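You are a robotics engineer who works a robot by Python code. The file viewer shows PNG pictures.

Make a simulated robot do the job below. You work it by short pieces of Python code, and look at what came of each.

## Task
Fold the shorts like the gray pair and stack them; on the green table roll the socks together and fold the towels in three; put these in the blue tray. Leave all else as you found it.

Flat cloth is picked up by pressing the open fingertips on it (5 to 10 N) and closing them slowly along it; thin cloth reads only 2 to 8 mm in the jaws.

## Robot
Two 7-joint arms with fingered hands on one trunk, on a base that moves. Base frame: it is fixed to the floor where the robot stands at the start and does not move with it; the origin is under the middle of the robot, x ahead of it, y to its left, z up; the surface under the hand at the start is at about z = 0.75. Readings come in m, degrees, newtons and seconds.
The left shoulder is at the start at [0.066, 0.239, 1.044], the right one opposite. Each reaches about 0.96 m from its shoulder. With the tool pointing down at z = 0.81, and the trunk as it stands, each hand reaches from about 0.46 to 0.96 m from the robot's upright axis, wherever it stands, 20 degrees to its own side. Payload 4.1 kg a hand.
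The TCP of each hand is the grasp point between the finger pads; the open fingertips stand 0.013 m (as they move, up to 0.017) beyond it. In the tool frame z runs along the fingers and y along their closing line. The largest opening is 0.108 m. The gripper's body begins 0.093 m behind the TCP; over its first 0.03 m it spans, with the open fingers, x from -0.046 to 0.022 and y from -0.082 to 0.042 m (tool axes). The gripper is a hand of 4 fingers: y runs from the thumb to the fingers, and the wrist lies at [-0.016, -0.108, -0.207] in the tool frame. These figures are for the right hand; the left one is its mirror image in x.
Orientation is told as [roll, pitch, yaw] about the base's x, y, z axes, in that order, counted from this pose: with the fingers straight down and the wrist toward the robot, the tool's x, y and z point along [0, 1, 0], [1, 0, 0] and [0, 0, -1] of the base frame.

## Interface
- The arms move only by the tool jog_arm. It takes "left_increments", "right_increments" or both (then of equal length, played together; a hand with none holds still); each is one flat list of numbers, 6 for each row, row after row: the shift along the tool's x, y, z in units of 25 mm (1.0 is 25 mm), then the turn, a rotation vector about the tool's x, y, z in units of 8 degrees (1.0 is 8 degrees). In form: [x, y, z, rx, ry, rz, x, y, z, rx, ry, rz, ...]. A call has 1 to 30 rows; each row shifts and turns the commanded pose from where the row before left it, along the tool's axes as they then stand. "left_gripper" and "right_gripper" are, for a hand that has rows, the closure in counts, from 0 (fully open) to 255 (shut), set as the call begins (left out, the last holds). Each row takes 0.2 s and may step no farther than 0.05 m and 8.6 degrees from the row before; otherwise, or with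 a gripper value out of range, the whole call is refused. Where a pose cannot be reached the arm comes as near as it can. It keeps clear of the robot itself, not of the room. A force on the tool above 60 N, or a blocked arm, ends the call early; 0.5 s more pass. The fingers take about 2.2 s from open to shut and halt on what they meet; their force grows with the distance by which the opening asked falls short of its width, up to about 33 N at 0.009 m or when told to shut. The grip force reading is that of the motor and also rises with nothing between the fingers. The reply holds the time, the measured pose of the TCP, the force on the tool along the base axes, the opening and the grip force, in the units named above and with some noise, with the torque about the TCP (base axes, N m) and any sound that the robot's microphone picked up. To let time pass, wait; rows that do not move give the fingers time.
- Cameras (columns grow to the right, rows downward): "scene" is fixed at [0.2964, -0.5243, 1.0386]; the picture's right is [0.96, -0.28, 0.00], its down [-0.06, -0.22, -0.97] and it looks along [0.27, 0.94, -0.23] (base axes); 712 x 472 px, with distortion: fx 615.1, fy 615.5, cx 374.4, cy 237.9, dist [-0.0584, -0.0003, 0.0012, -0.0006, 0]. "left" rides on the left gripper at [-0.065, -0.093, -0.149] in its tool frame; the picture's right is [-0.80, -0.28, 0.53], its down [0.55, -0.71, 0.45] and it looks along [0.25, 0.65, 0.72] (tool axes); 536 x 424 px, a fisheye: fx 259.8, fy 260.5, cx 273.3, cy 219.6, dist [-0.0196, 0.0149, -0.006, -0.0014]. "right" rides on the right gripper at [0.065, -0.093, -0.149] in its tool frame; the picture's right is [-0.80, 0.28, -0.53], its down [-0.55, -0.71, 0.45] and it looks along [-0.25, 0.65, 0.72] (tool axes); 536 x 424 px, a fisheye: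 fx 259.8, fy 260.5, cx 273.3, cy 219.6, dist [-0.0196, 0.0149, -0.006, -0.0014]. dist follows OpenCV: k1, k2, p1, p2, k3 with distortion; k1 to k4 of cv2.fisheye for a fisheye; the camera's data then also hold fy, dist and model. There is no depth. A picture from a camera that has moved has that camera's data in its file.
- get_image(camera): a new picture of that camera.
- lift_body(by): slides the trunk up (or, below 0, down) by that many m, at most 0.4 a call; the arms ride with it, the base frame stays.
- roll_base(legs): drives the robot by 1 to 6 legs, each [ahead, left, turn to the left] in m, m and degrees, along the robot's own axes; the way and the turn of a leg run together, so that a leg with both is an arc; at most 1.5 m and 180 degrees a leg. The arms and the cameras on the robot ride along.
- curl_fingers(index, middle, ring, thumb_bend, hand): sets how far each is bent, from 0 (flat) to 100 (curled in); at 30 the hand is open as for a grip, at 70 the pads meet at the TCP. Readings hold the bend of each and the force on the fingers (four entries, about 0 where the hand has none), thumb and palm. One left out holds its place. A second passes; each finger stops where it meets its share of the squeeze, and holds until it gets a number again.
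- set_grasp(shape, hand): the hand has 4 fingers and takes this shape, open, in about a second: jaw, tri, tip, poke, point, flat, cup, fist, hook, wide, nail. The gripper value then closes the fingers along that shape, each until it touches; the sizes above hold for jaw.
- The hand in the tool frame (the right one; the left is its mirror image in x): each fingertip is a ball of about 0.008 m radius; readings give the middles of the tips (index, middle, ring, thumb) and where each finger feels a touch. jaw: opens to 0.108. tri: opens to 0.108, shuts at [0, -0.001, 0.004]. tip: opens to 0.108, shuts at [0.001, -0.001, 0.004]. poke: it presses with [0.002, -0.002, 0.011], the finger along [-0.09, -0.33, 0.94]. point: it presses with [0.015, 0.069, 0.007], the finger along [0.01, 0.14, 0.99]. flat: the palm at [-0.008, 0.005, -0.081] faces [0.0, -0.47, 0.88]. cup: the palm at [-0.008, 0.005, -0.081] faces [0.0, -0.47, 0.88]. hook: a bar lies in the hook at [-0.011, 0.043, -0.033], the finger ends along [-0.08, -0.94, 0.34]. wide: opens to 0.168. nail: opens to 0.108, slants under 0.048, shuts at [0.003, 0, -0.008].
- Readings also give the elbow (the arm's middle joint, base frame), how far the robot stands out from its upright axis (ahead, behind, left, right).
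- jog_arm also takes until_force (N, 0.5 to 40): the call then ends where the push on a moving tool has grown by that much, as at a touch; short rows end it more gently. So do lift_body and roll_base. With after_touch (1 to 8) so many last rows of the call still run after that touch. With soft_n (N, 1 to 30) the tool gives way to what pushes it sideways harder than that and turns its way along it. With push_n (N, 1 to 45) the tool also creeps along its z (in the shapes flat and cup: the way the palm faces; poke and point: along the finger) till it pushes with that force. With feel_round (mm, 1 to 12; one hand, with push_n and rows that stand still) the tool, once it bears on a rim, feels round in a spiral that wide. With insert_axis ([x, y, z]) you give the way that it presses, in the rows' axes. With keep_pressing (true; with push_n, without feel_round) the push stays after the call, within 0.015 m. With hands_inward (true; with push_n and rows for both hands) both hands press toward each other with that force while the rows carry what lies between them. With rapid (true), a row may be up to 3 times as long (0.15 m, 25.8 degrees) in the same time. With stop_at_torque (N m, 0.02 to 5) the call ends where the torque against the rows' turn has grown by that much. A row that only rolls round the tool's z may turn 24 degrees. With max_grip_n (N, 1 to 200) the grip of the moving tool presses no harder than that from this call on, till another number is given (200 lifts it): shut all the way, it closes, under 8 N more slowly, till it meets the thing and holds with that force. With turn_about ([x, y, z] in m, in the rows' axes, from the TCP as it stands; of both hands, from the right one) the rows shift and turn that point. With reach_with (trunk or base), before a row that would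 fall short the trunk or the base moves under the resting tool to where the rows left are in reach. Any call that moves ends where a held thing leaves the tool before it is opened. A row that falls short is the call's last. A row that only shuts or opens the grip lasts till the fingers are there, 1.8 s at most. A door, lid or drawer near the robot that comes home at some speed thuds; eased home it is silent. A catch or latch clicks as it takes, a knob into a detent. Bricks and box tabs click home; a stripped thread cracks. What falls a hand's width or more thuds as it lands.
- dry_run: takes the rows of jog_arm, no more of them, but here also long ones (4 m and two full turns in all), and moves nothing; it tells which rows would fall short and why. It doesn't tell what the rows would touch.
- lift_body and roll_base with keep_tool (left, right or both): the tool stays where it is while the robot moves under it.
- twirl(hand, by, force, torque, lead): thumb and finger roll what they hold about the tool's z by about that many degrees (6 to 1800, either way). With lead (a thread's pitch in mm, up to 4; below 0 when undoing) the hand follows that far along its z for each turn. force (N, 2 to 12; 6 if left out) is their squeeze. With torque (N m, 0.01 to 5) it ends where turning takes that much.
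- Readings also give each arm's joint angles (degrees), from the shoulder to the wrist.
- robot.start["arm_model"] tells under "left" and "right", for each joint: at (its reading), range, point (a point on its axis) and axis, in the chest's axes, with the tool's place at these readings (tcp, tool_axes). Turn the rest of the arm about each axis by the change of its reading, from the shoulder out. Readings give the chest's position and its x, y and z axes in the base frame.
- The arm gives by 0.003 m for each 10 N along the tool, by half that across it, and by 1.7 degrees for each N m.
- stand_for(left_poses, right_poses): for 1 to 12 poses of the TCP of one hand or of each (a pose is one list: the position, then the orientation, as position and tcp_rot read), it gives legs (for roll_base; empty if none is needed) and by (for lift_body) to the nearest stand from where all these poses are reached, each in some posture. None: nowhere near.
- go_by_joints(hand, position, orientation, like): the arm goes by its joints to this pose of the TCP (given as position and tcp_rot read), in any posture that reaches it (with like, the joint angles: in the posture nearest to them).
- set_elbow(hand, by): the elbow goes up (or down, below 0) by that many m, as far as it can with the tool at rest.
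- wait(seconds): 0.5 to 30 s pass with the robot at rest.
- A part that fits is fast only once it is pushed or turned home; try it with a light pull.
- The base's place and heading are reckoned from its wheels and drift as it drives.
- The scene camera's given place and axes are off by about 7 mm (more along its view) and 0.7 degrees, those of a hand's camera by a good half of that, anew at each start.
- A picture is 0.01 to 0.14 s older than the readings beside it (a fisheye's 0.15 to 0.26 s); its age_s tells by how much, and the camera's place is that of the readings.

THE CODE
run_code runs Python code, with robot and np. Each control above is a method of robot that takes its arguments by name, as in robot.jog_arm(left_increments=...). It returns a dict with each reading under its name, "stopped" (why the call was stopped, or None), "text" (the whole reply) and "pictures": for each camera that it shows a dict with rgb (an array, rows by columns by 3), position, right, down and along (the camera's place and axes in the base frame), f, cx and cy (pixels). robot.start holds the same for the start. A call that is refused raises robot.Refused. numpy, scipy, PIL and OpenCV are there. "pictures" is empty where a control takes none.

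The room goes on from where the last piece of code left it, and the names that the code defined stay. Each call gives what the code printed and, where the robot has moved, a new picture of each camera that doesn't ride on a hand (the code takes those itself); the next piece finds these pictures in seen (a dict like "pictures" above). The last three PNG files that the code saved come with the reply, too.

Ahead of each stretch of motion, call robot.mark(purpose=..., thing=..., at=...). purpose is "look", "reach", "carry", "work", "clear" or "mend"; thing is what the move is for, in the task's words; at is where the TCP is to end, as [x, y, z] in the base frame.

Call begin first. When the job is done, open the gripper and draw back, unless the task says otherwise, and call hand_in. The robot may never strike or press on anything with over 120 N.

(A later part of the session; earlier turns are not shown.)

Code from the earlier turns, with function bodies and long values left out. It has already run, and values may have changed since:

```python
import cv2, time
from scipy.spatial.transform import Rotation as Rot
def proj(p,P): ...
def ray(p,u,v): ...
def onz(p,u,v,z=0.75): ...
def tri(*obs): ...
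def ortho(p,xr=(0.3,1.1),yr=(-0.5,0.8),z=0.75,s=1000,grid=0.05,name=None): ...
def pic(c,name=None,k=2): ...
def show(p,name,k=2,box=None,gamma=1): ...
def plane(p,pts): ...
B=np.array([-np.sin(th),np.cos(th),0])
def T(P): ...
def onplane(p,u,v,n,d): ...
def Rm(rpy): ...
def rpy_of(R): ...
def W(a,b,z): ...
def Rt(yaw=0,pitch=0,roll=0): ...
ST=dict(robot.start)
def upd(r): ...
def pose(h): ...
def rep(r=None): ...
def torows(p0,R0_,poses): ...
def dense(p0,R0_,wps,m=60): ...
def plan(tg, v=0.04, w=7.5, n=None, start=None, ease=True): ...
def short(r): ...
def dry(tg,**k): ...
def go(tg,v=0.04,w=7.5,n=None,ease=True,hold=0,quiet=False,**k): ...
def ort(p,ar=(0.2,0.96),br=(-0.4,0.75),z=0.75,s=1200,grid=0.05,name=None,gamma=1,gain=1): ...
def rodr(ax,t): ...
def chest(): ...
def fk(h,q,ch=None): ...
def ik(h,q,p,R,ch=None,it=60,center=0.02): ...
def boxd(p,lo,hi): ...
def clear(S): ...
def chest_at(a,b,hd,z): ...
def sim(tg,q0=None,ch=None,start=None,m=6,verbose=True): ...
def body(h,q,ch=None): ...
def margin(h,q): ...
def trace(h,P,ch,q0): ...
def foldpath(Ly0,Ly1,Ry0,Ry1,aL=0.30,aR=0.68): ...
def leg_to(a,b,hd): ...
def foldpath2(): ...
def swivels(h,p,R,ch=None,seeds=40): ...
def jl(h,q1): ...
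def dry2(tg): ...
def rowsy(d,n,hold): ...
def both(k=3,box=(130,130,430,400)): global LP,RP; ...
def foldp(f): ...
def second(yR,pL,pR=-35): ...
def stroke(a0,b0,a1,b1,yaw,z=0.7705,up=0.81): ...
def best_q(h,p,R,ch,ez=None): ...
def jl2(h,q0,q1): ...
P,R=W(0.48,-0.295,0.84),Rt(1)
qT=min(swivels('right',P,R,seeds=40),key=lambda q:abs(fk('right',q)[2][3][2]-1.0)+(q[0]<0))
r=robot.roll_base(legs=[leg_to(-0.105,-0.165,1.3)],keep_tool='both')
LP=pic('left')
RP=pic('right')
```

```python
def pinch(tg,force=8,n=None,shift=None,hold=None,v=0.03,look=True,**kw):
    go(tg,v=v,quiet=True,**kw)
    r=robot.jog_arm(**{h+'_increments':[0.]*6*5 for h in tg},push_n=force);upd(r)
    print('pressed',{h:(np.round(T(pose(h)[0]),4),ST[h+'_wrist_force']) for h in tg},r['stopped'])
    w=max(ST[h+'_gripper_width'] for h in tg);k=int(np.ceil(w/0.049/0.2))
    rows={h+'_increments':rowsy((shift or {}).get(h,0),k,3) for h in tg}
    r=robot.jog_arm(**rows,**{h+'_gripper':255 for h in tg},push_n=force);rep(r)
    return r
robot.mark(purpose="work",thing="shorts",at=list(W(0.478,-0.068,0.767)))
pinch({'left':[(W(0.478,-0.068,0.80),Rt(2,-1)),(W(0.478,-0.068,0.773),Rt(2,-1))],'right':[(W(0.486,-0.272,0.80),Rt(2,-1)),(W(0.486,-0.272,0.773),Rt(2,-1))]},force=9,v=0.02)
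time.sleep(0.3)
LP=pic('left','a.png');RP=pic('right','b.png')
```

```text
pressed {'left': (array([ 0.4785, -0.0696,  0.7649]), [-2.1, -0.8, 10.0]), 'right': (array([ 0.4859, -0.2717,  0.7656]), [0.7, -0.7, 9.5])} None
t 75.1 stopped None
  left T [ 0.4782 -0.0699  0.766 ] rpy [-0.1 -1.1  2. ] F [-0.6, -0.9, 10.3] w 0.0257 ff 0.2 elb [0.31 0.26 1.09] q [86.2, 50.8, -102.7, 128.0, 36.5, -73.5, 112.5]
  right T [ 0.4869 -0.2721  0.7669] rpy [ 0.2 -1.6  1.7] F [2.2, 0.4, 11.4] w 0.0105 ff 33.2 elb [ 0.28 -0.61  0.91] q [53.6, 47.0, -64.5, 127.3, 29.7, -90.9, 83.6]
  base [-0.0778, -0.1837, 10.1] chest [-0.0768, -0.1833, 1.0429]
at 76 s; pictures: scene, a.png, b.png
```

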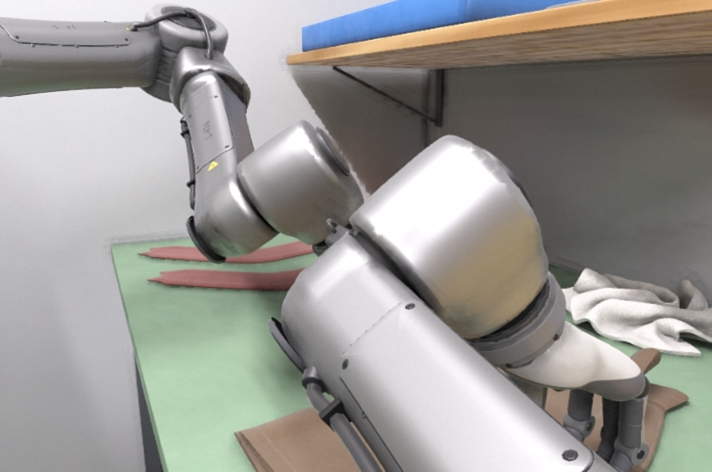

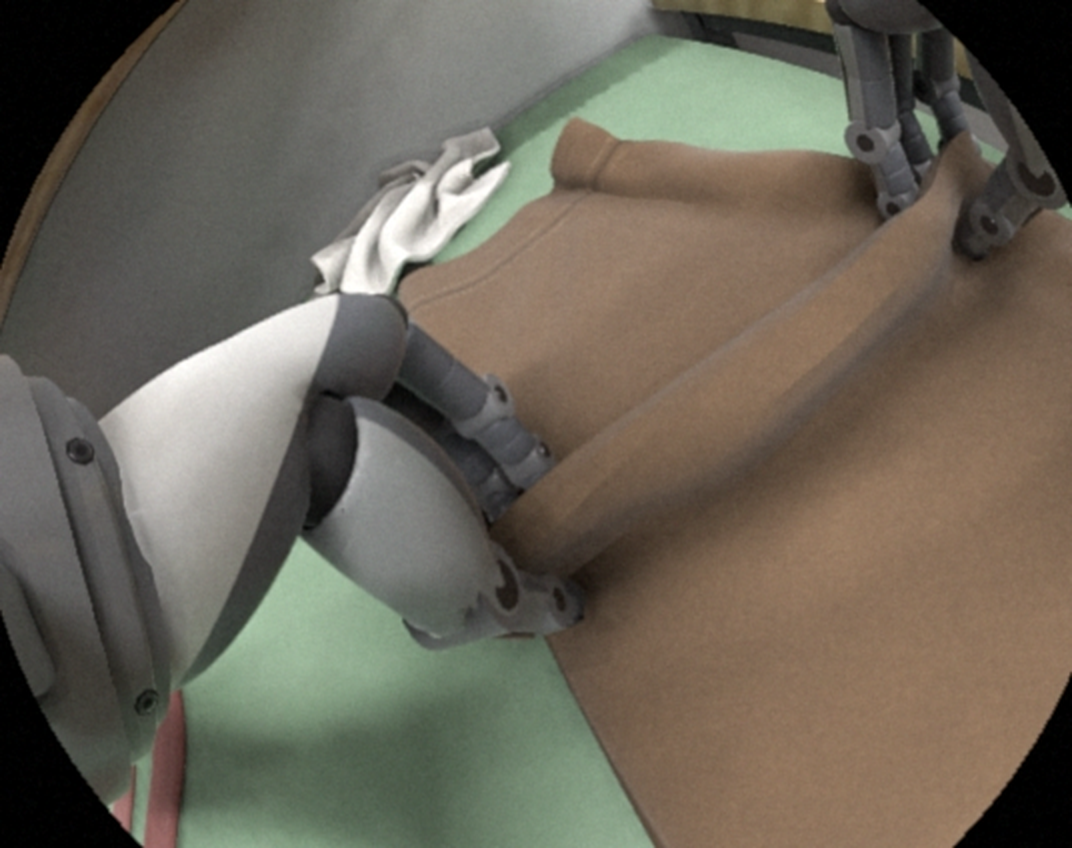

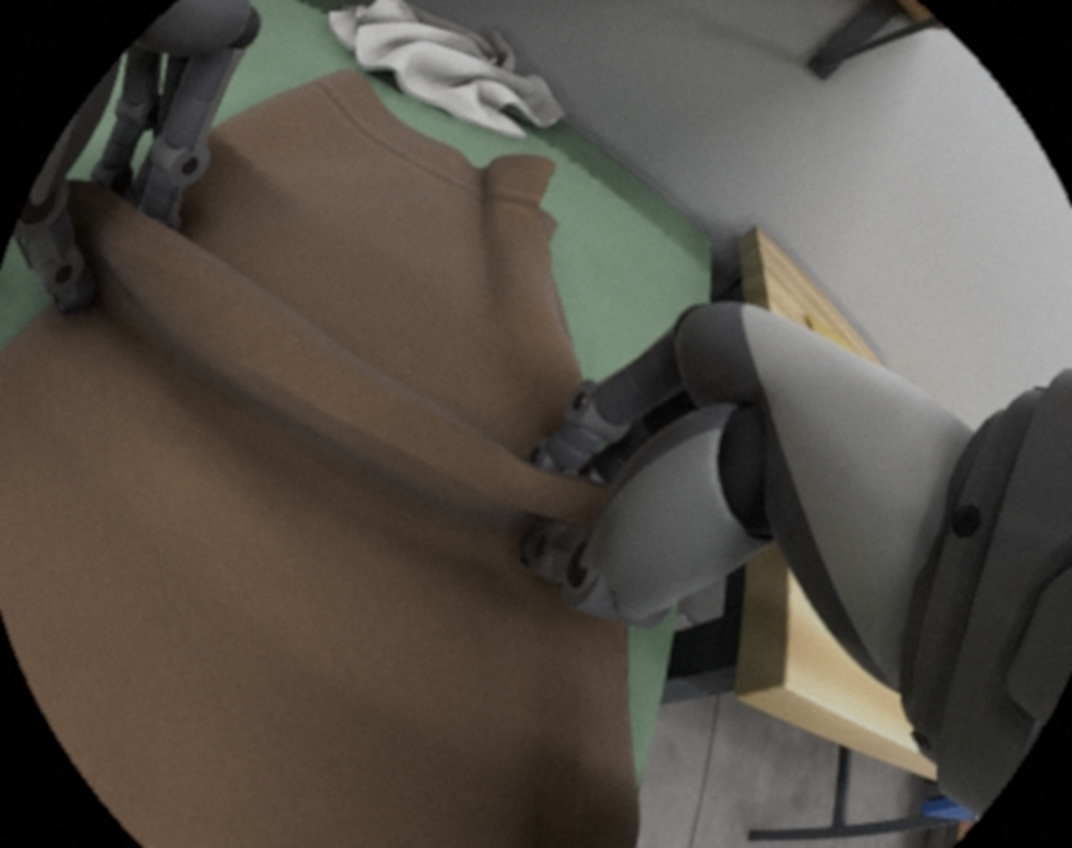

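```python
print(ST['left_fingertips'],ST['left_finger forces'],ST['left_bend'])
r=robot.jog_arm(left_increments=[0.]*6*3,left_gripper=255);rep(r)
print(ST['left_fingertips'],ST['left_finger forces'],ST['right_fingertips'],ST['right_finger forces'])
both(2.6)
```

```text
[[-0.0083, 0.0158, 0.0036], [0.0089, 0.0149, 0.0038], [0.0285, 0.0061, 0.0009], [0.0029, -0.0304, 0.0031]] [0.1, 0.1, 0.0, 0.0, 0.0, 0.1] [64.0, 65.0, 70.0, 55.0]
t 77.6 stopped None
  left T [ 0.4785 -0.0702  0.7668] rpy [-0.1 -1.2  2.1] F [-1.0, -1.7, 11.3] w 0.0 ff 32.8 elb [0.31 0.26 1.09] q [86.3, 50.8, -102.6, 128.0, 36.6, -73.6, 112.6]
  right T [ 0.4862 -0.2708  0.7675] rpy [ 0.2 -1.5  2.1] F [1.9, 2.4, 12.6] w 0.0066 ff 33.2 elb [ 0.28 -0.61  0.91] q [53.7, 47.0, -64.5, 127.4, 30.0, -90.7, 83.2]
  base [-0.0778, -0.1837, 10.1] chest [-0.0769, -0.1832, 1.0429]
[[-0.0092, 0.0016, 0.004], [0.0073, 0.0033, 0.0051], [0.0282, 0.0009, 0.0001], [0.0002, -0.0167, 0.0035]] [0.0, 0.0, 0.0, 0.1, 0.0, 0.1] [[0.0106, 0.0132, 0.0042], [-0.0103, 0.0146, 0.0047], [-0.0268, 0.0084, 0.002], [0.0019, -0.0045, 0.0007]] [0.1, 0.0, 0.0, 0.1, 0.0, 0.0]
at 78 s; pictures: scene, both.png
```

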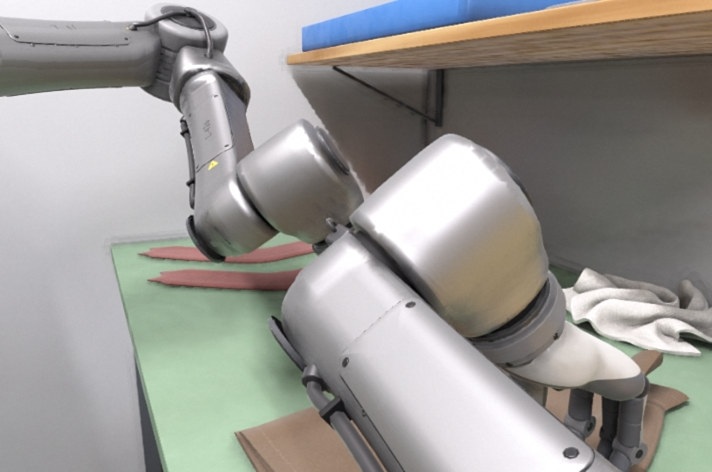

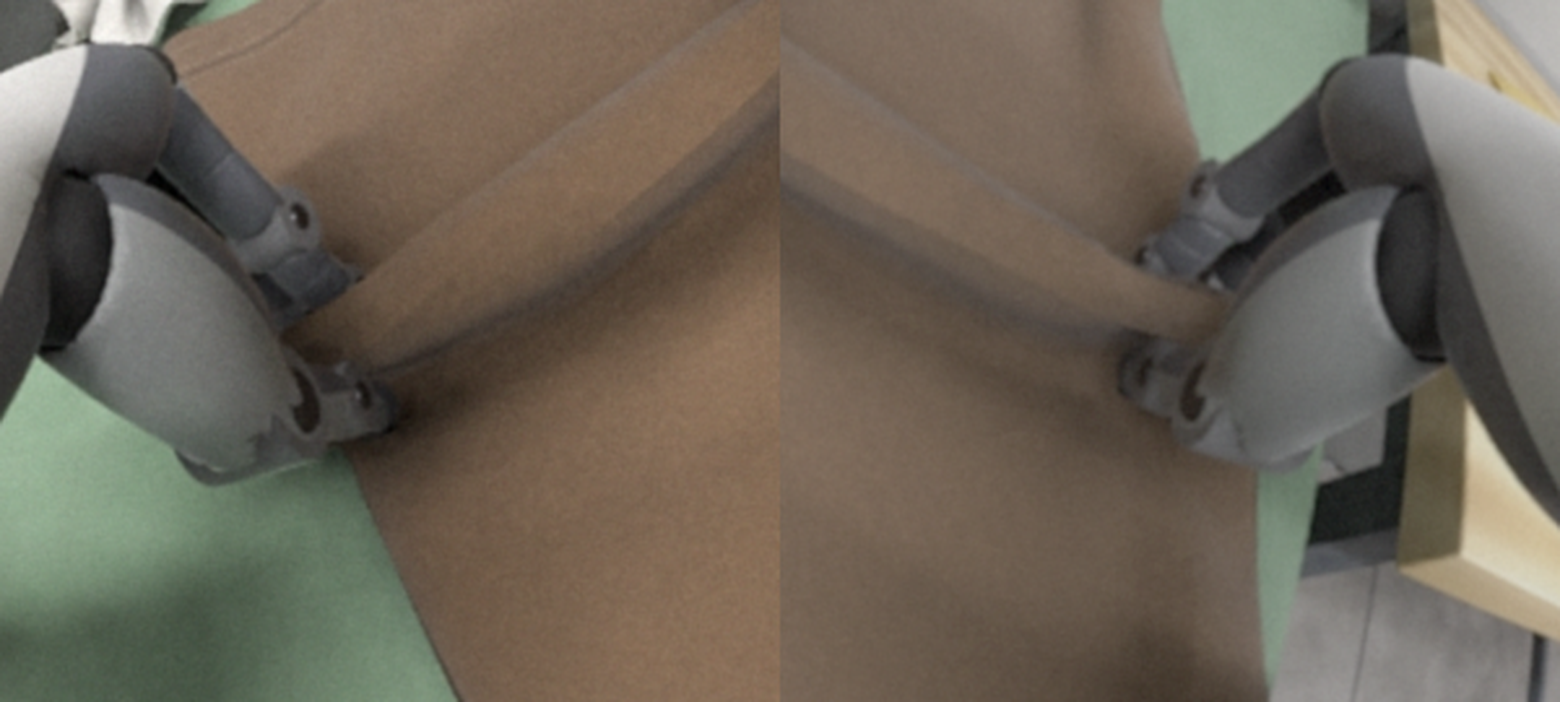

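```python
robot.mark(purpose="carry",thing="shorts",at=list(W(0.70,-0.04,1.15)))
rep(robot.lift_body(by=0.17))
time.sleep(0.3)
LP=pic('left','a.png');RP=pic('right','b.png')
```

```text
t 80.2 stopped None
  left T [ 0.4794 -0.0693  0.9302] rpy [ 0.1 -1.   2.1] F [-0.6, -0.9, -1.7] w 0.0 ff 33.4 elb [0.31 0.26 1.26] q [86.0, 50.7, -102.9, 128.1, 36.1, -73.7, 112.9]
  right T [ 0.4867 -0.2718  0.9293] rpy [ 0.1 -0.9  2. ] F [0.9, 0.9, -2.5] w 0.0039 ff 32.8 elb [ 0.27 -0.61  1.08] q [53.5, 47.0, -64.8, 127.4, 30.0, -90.7, 83.4]
  base [-0.0778, -0.1837, 10.1] chest [-0.0733, -0.1827, 1.211]
at 81 s; pictures: scene, a.png, b.png
```

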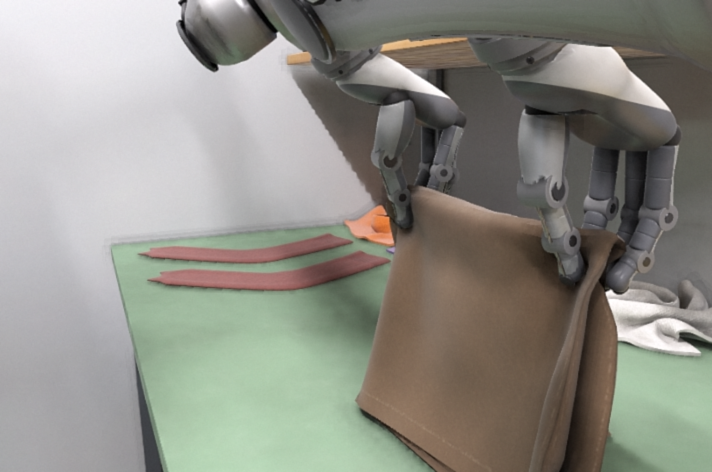

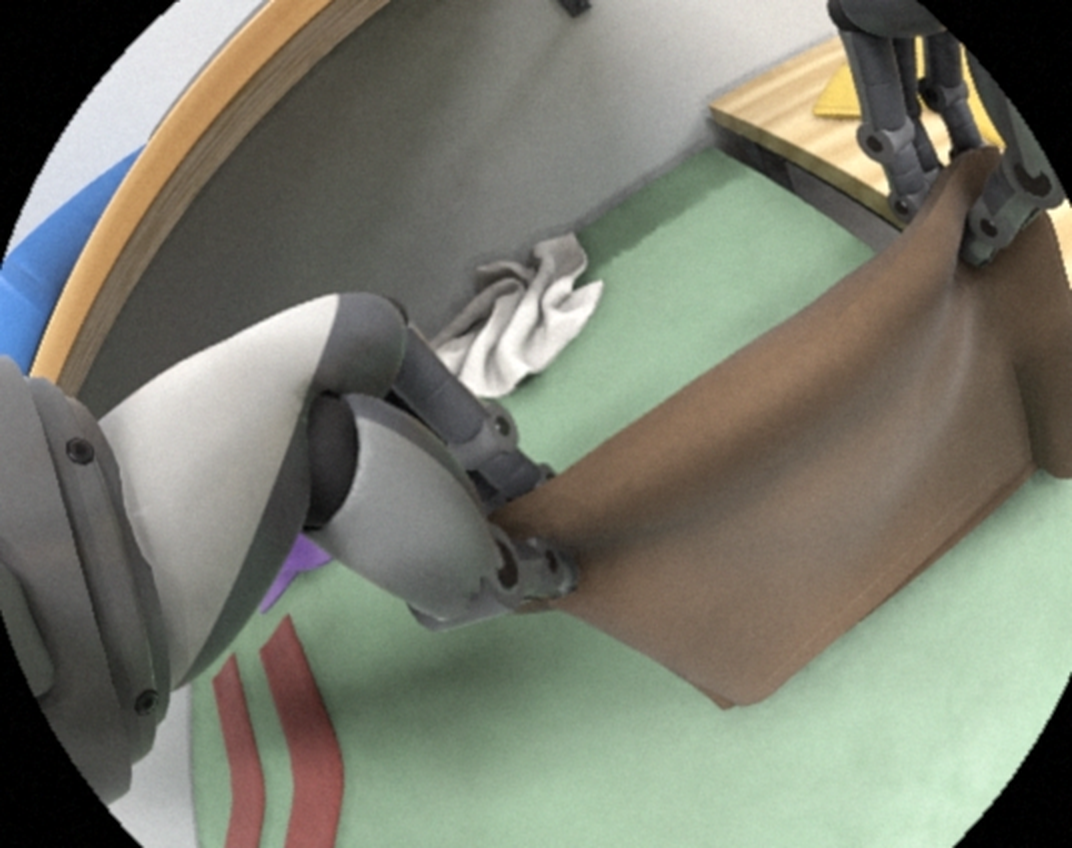

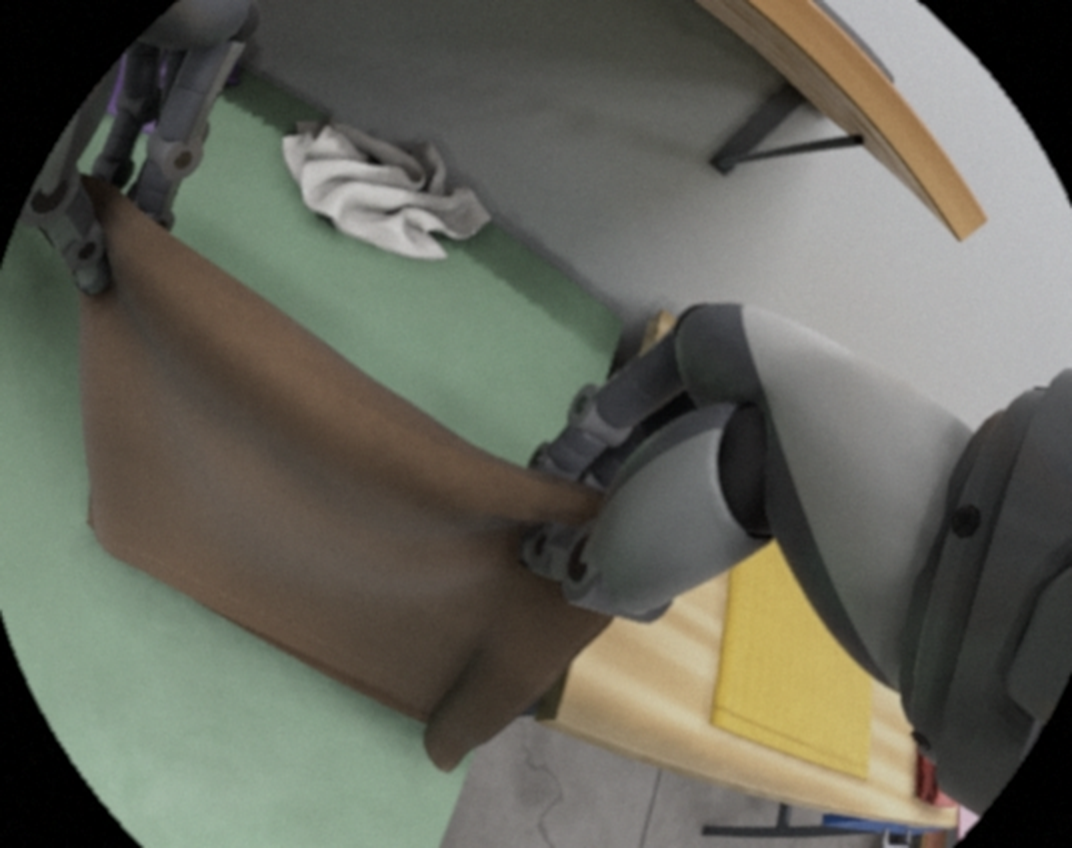

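```python
rep(robot.lift_body(by=0.19))
time.sleep(0.5)
LP=pic('left','a.png');RP=pic('right','b.png');SP=pic('scene','c.png')
```

```text
t 83.8 stopped None
  left T [ 0.4788 -0.0694  1.1196] rpy [ 0.  -1.   2.1] F [-1.0, -1.3, -1.6] w 0.0 ff 33.2 elb [0.31 0.26 1.45] q [85.9, 50.6, -103.2, 128.2, 35.8, -73.8, 113.2]
  right T [ 0.4869 -0.2721  1.1191] rpy [ 0.1 -0.9  2. ] F [0.8, 0.5, -1.8] w 0.0039 ff 33.2 elb [ 0.27 -0.61  1.27] q [53.1, 47.0, -64.8, 127.4, 29.7, -90.8, 83.4]
  base [-0.0778, -0.1837, 10.1] chest [-0.0724, -0.1826, 1.4024]
at 86 s; pictures: scene, a.png, b.png, c.png
```

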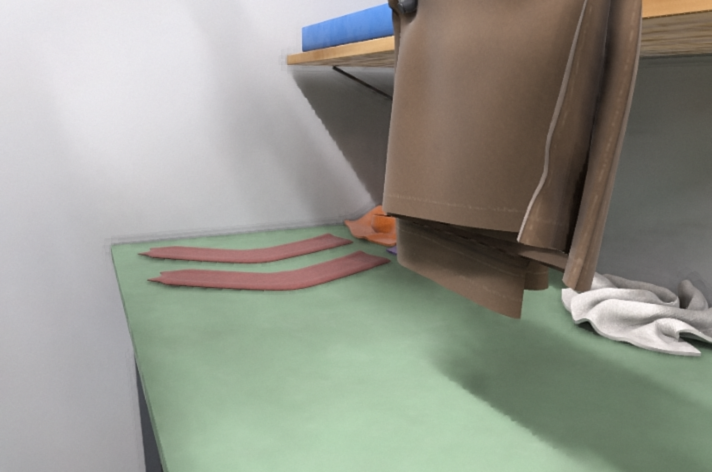

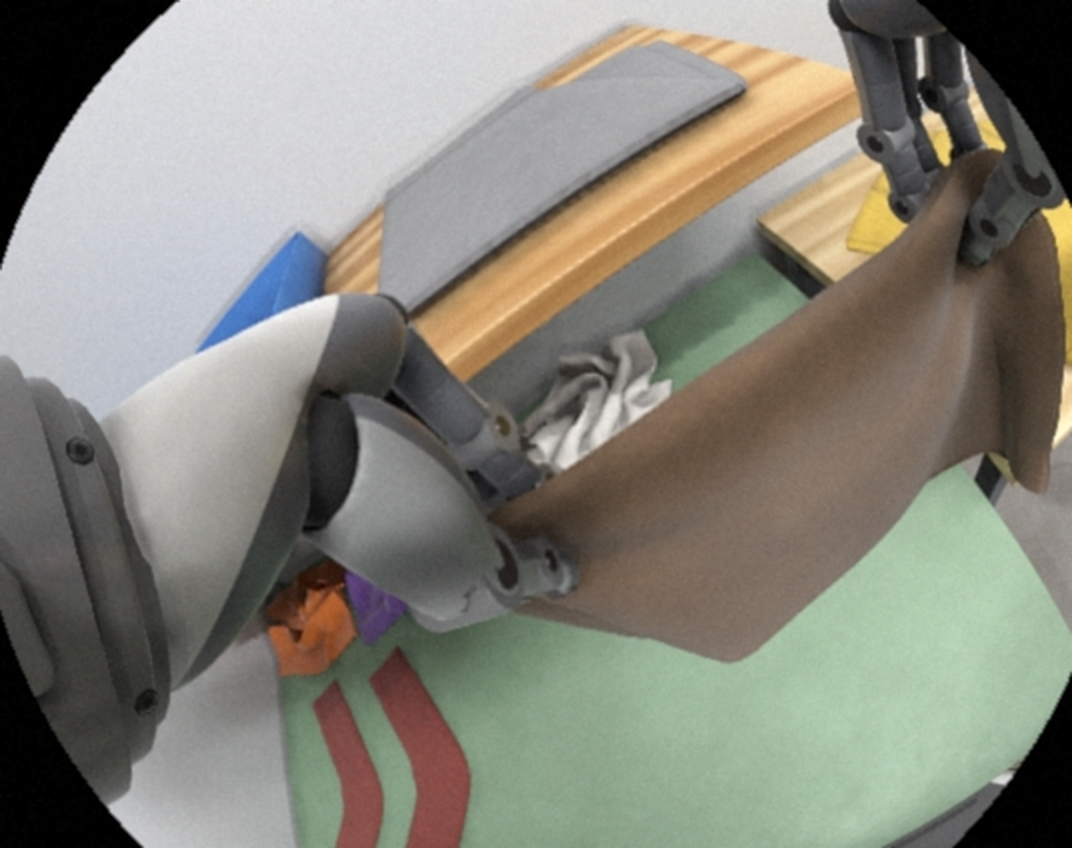

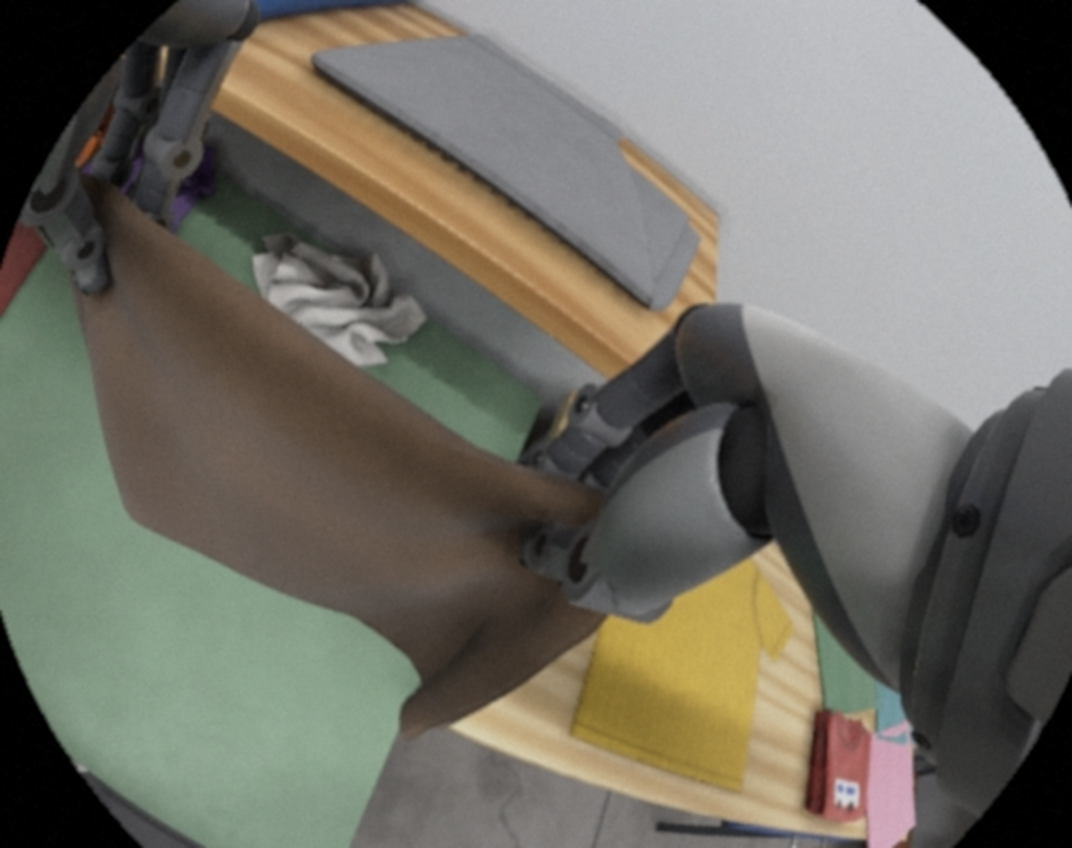

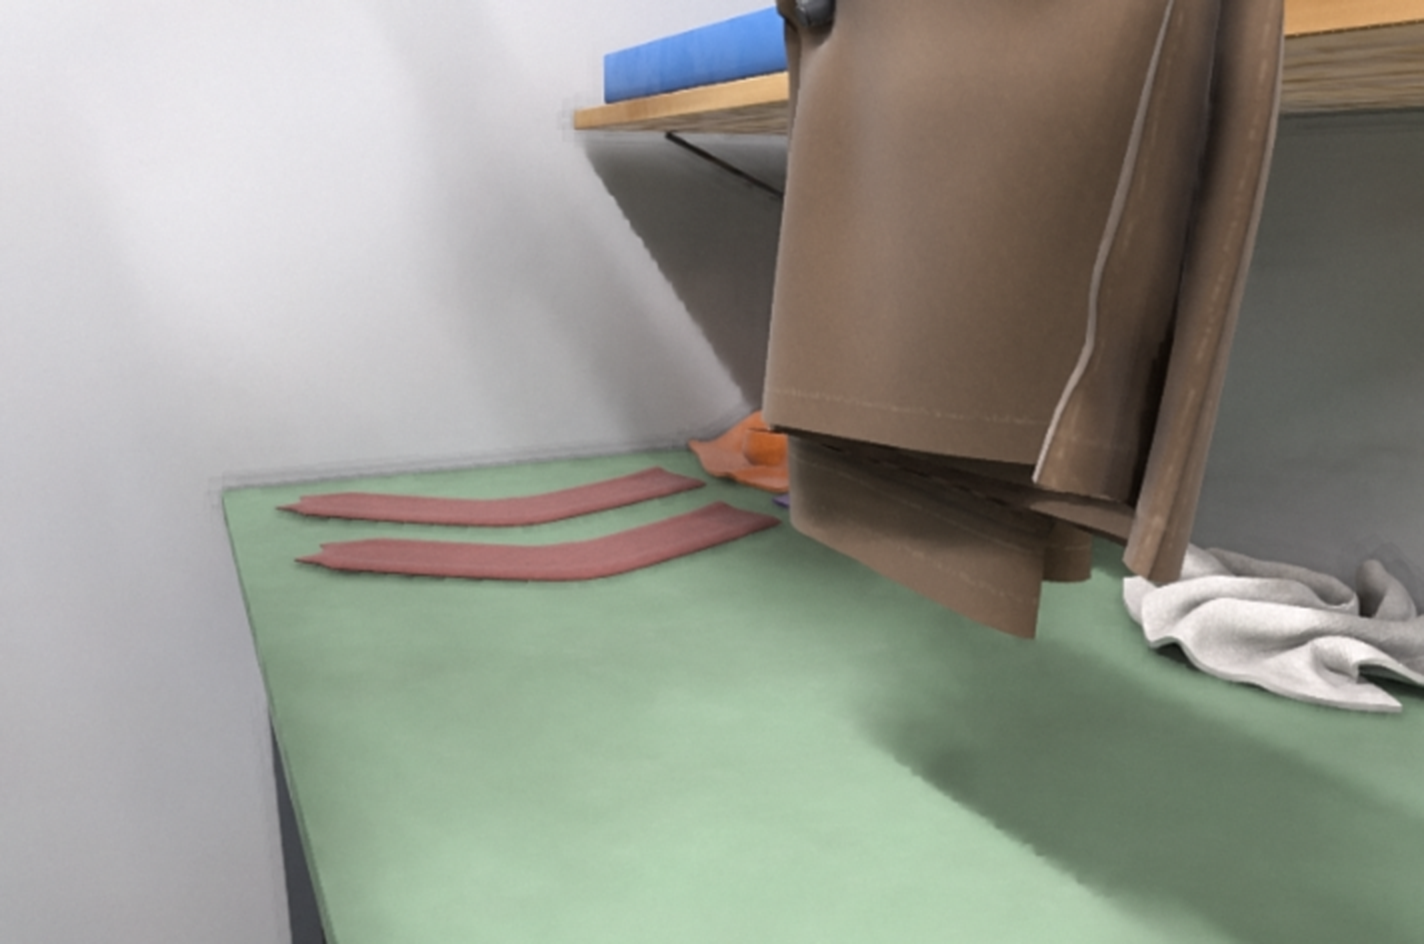

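```python
for uv,b in [((518,318),-0.215),((400,262),-0.03),((385,213),-0.07),((580,289),-0.33)]: print(T(onplane(SP,*uv,B,b)))
for nm,l,r_ in [('gray NR',(745/2,88/2),(655/2,305/2)),('gray FR',(660/2,42/2),(700/2,232/2)),('waistR',(535/2,88/2),(622/2,140/2)),('waistL',(388/2,190/2),(470/2,35/2)),('shelf corner',(632/2,22/2),(718/2,213/2))]:
    X,e=tri((LP,*l),(RP,*r_));print(nm,T(X),e)
ort(RP,ar=(0.55,1.0),br=(-0.42,0.2),z=1.126,s=1800,name='a.png');ort(LP,ar=(0.55,1.0),br=(-0.42,0.2),z=1.126,s=1800,name='b.png')
```

```text
[ 0.49423798 -0.215       0.87343485]
[ 0.48985902 -0.03        0.87175493]
[ 0.45288704 -0.07        0.93246386]
[ 0.44118846 -0.33        0.93745472]
gray NR [ 0.6866158  -0.28798125  1.11682663] [array([0.7, 0.9]), array([ 0.7, -0.9])]
gray FR [ 0.86039753 -0.31166668  1.11939428] [array([0.1, 0.2]), array([ 0.1, -0.2])]
waistR [ 0.97377847 -0.19888614  1.1118711 ] [array([1.1, 1.1]), array([ 0.9, -1.3])]
waistL [ 0.86617226 -0.02410471  1.14535158] [array([2.7, 2. ]), array([ 1.4, -2.9])]
shelf corner [ 0.95839995 -0.33093681  1.12332153] [array([0.9, 1. ]), array([ 0.8, -1.1])]
at 86 s; pictures: a.png, b.png
```

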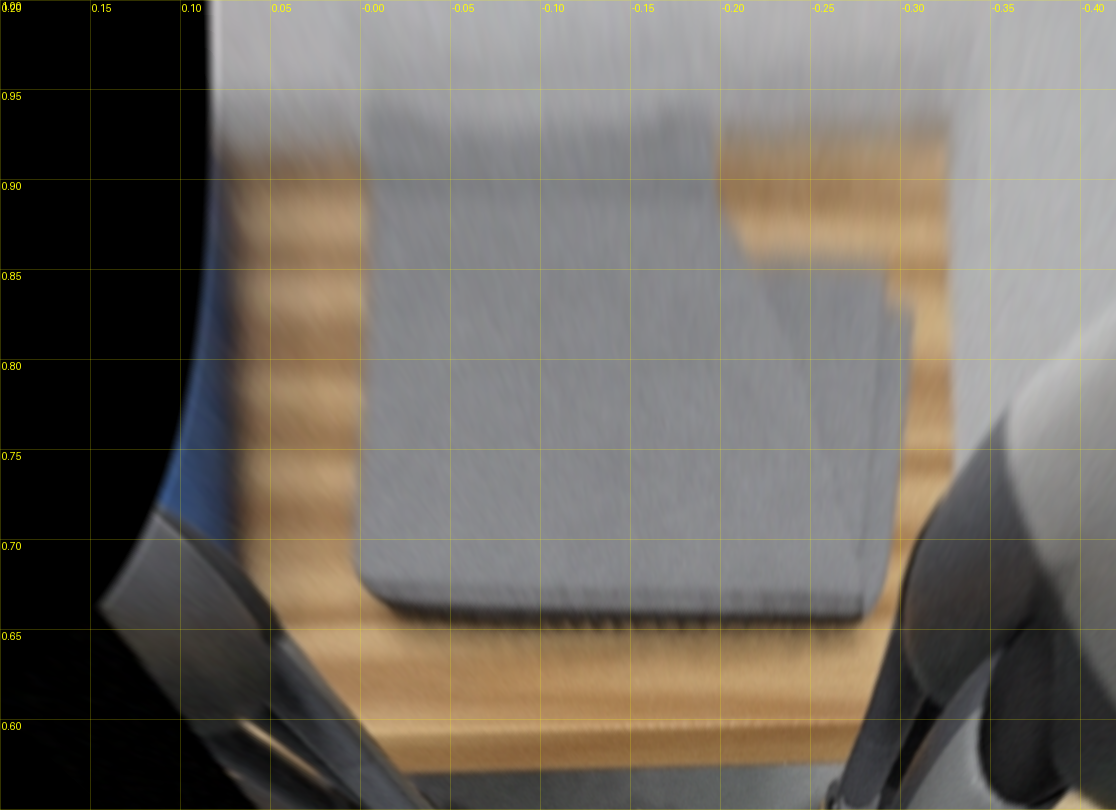

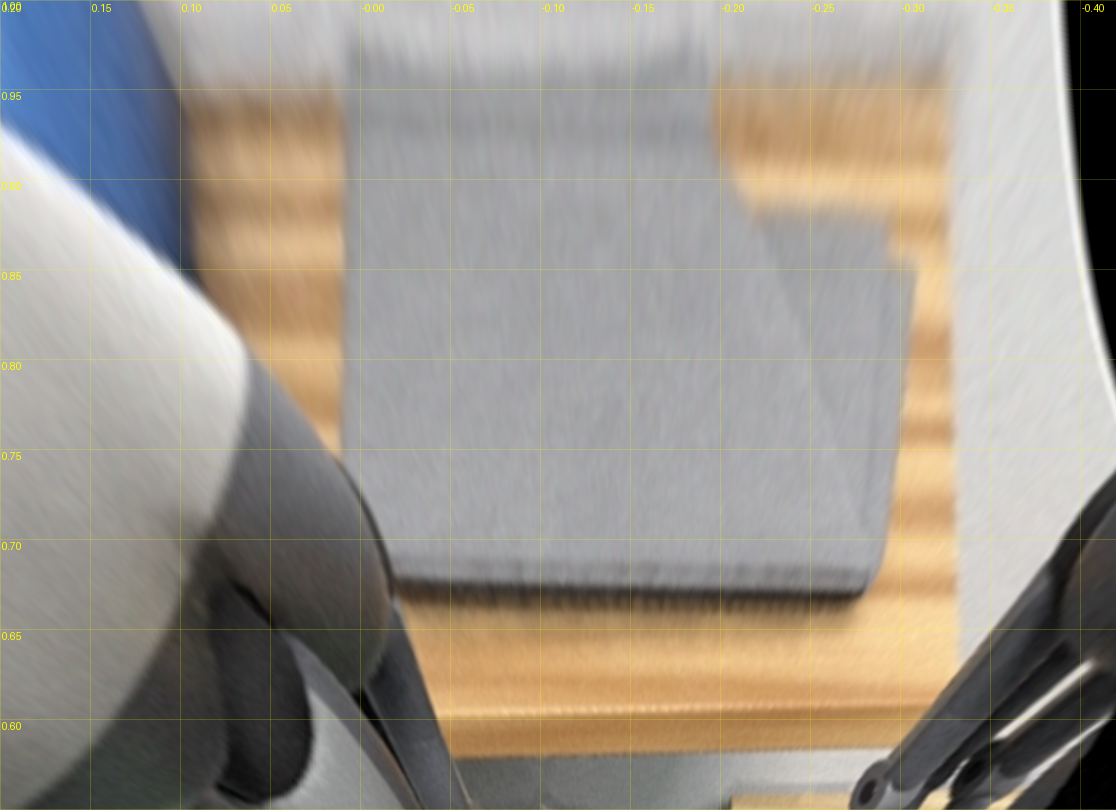

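```python
def two(a,z,p,bl=-0.038,br=-0.243,da=0.006): return (W(a+da,bl,z),Rt(0,p)),(W(a-da,br,z),Rt(0,p))
up=[two(0.50,1.30,-8,-0.055,-0.259,0.0),two(0.55,1.415,-16,-0.045,-0.25,0.003),two(0.70,1.425,-25),two(0.86,1.41,-30),two(0.893,1.40,-30)]
dn=[two(0.878,1.368,-32),two(0.79,1.272,-42),two(0.705,1.185,-50),two(0.679,1.160,-50)]
def tgof(l): return {'left':[x[0] for x in l],'right':[x[1] for x in l]}
sim(tgof(up+dn),verbose=2,m=4);dry2(tgof(up+dn));
```

```text
0 {'left': ([85, 51, -102, 128, 36, -75, 112], [0.31, 0.26, 1.44]), 'right': ([54, 47, -65, 127, 30, -90, 84], [0.28, -0.62, 1.27])}
1 {'left': ([98, 61, -90, 133, 52, -76, 101], [0.27, 0.29, 1.54]), 'right': ([74, 51, -59, 132, 47, -100, 89], [0.32, -0.6, 1.4])}
2 {'left': ([105, 63, -85, 124, 57, -75, 91], [0.26, 0.29, 1.58]), 'right': ([89, 53, -62, 123, 52, -94, 86], [0.32, -0.59, 1.49])}
3 {'left': ([99, 53, -86, 97, 45, -61, 82], [0.3, 0.24, 1.54]), 'right': ([90, 46, -70, 98, 39, -76, 77], [0.34, -0.55, 1.48])}
4 {'left': ([96, 31, -86, 50, 49, -40, 64], [0.36, 0.12, 1.49]), 'right': ([92, 29, -74, 53, 38, -50, 64], [0.37, -0.43, 1.46])}
5 {'left': ([101, 17, -108, 21, 86, -28, 45], [0.36, 0.02, 1.48]), 'right': ([94, 20, -74, 32, 45, -41, 54], [0.37, -0.37, 1.46])}
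6 {'left': ([96, 28, -99, 44, 48, -31, 74], [0.36, 0.1, 1.47]), 'right': ([88, 26, -73, 47, 32, -45, 66], [0.38, -0.42, 1.43])}
7 {'left': ([79, 41, -88, 76, 1, -48, 105], [0.34, 0.21, 1.39]), 'right': ([70, 35, -71, 78, -2, -56, 90], [0.35, -0.52, 1.33])}
8 {'left': ([63, 43, -84, 88, -25, -61, 113], [0.3, 0.25, 1.3]), 'right': ([55, 36, -71, 89, -27, -64, 100], [0.3, -0.55, 1.24])}
9 {'left': ([57, 42, -80, 91, -29, -62, 110], [0.28, 0.26, 1.27]), 'right': ([50, 35, -70, 92, -31, -66, 99], [0.28, -0.55, 1.22])}
err {'left': np.float64(0.0014), 'right': np.float64(0.0)} clear {'left': (np.float64(-0.015), 'fing-bwall', 5.0), 'right': (np.float64(-0.004), 'fing-bwall', 5.0)} mutual (np.float64(0.033), 'cam/cam', 0.2)
left hand would fall short: row 5 (row 5: the arm is stretched; short by 0.006 m and 0.0 degrees; another posture of the arm reaches the last pose; with reach_with the robot looks for a place from which the rows are in reach)
at 89 s; pictures: scene
```

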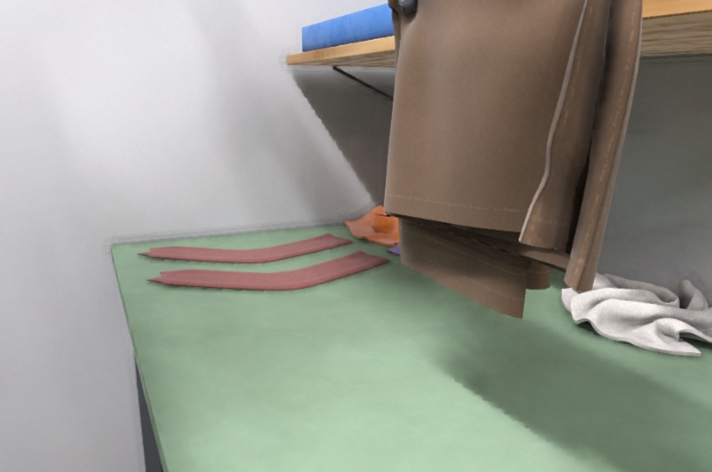

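```python
up=[two(0.50,1.30,-8,-0.055,-0.259,0.0),two(0.55,1.415,-16,-0.045,-0.25,0.003),two(0.70,1.425,-28),two(0.85,1.412,-37),two(0.883,1.405,-39)]
r=dry2(tgof(up))
go(tgof(up),v=0.028,w=5)
time.sleep(0.6)
LP=pic('left','a.png');RP=pic('right','b.png')
```

```text
every row is in reach
t 94.9 stopped None
  left T [ 0.8891 -0.0392  1.4062] rpy [  0.3 -39.1  -0.2] F [0.6, -1.1, 0.0] w 0.0 ff 33.1 elb [0.36 0.12 1.47] q [95.0, 31.0, -92.4, 48.2, 32.2, -32.8, 82.3]
  right T [ 0.876  -0.243   1.4069] rpy [ -0.4 -38.9   0.4] F [0.2, 0.2, -3.2] w 0.0027 ff 32.8 elb [ 0.37 -0.43  1.42] q [85.5, 26.3, -63.4, 51.1, 18.9, -45.7, 66.9]
  base [-0.0778, -0.1837, 10.1] chest [-0.0703, -0.1819, 1.4023]
at 96 s; pictures: scene, a.png, b.png
```

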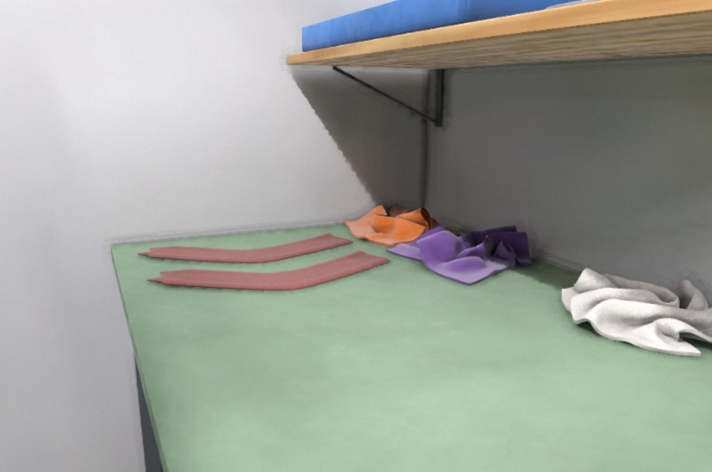

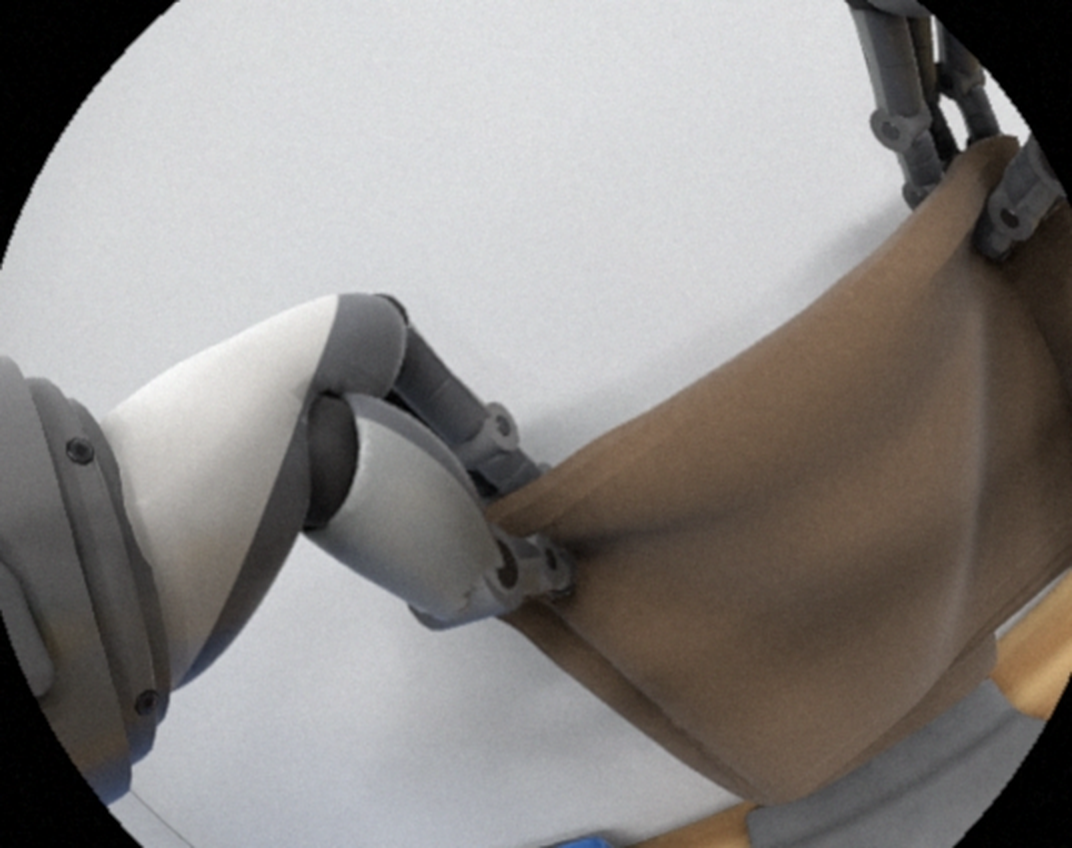

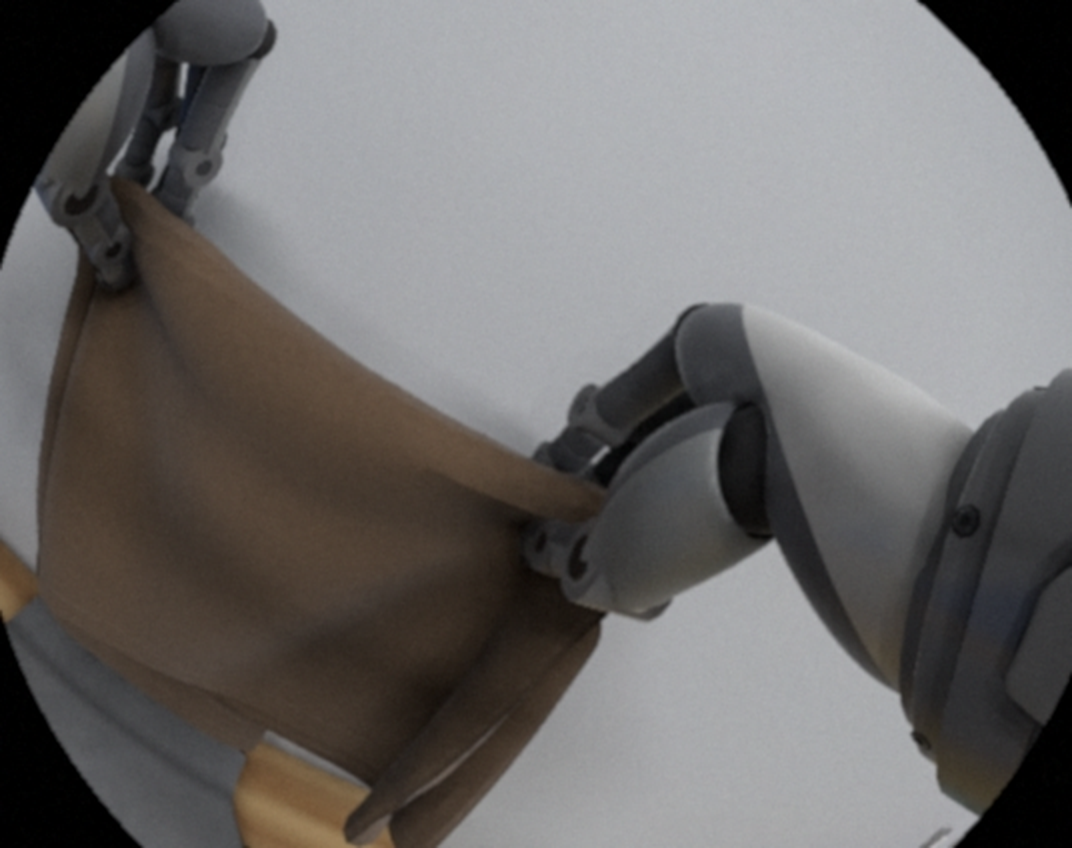

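```python
def two2(a,z,p,yr,bl=-0.038,br=-0.243,da=0.006): return (W(a+da,bl,z),Rt(0,p)),(W(a-da,br,z),Rot.from_rotvec([0,0,np.radians(0)]).as_matrix()@Rt(0,p)@Rot.from_rotvec([0,0,-np.radians(yr)]).as_matrix())
dn=[two2(0.877,1.375,-40,8),two2(0.845,1.335,-41,15)]
go(tgof(dn),v=0.015,w=4)
time.sleep(0.4)
LP=pic('left','a.png');RP=pic('right','b.png')
```

```text
t 99.7 stopped None
  left T [ 0.8492 -0.0385  1.3352] rpy [ -0.2 -41.   -0.2] F [0.5, -1.3, 0.1] w 0.0 ff 33.3 elb [0.35 0.18 1.43] q [87.0, 37.4, -89.6, 64.3, 12.3, -40.0, 97.5]
  right T [ 0.8387 -0.2428  1.335 ] rpy [-12.5 -39.4  19.1] F [0.3, 0.6, -1.7] w 0.0027 ff 32.7 elb [ 0.36 -0.5   1.37] q [76.8, 34.0, -66.7, 67.1, 11.5, -40.6, 65.4]
  base [-0.0778, -0.1837, 10.1] chest [-0.0706, -0.1819, 1.4022]
at 101 s; pictures: scene, a.png, b.png
```

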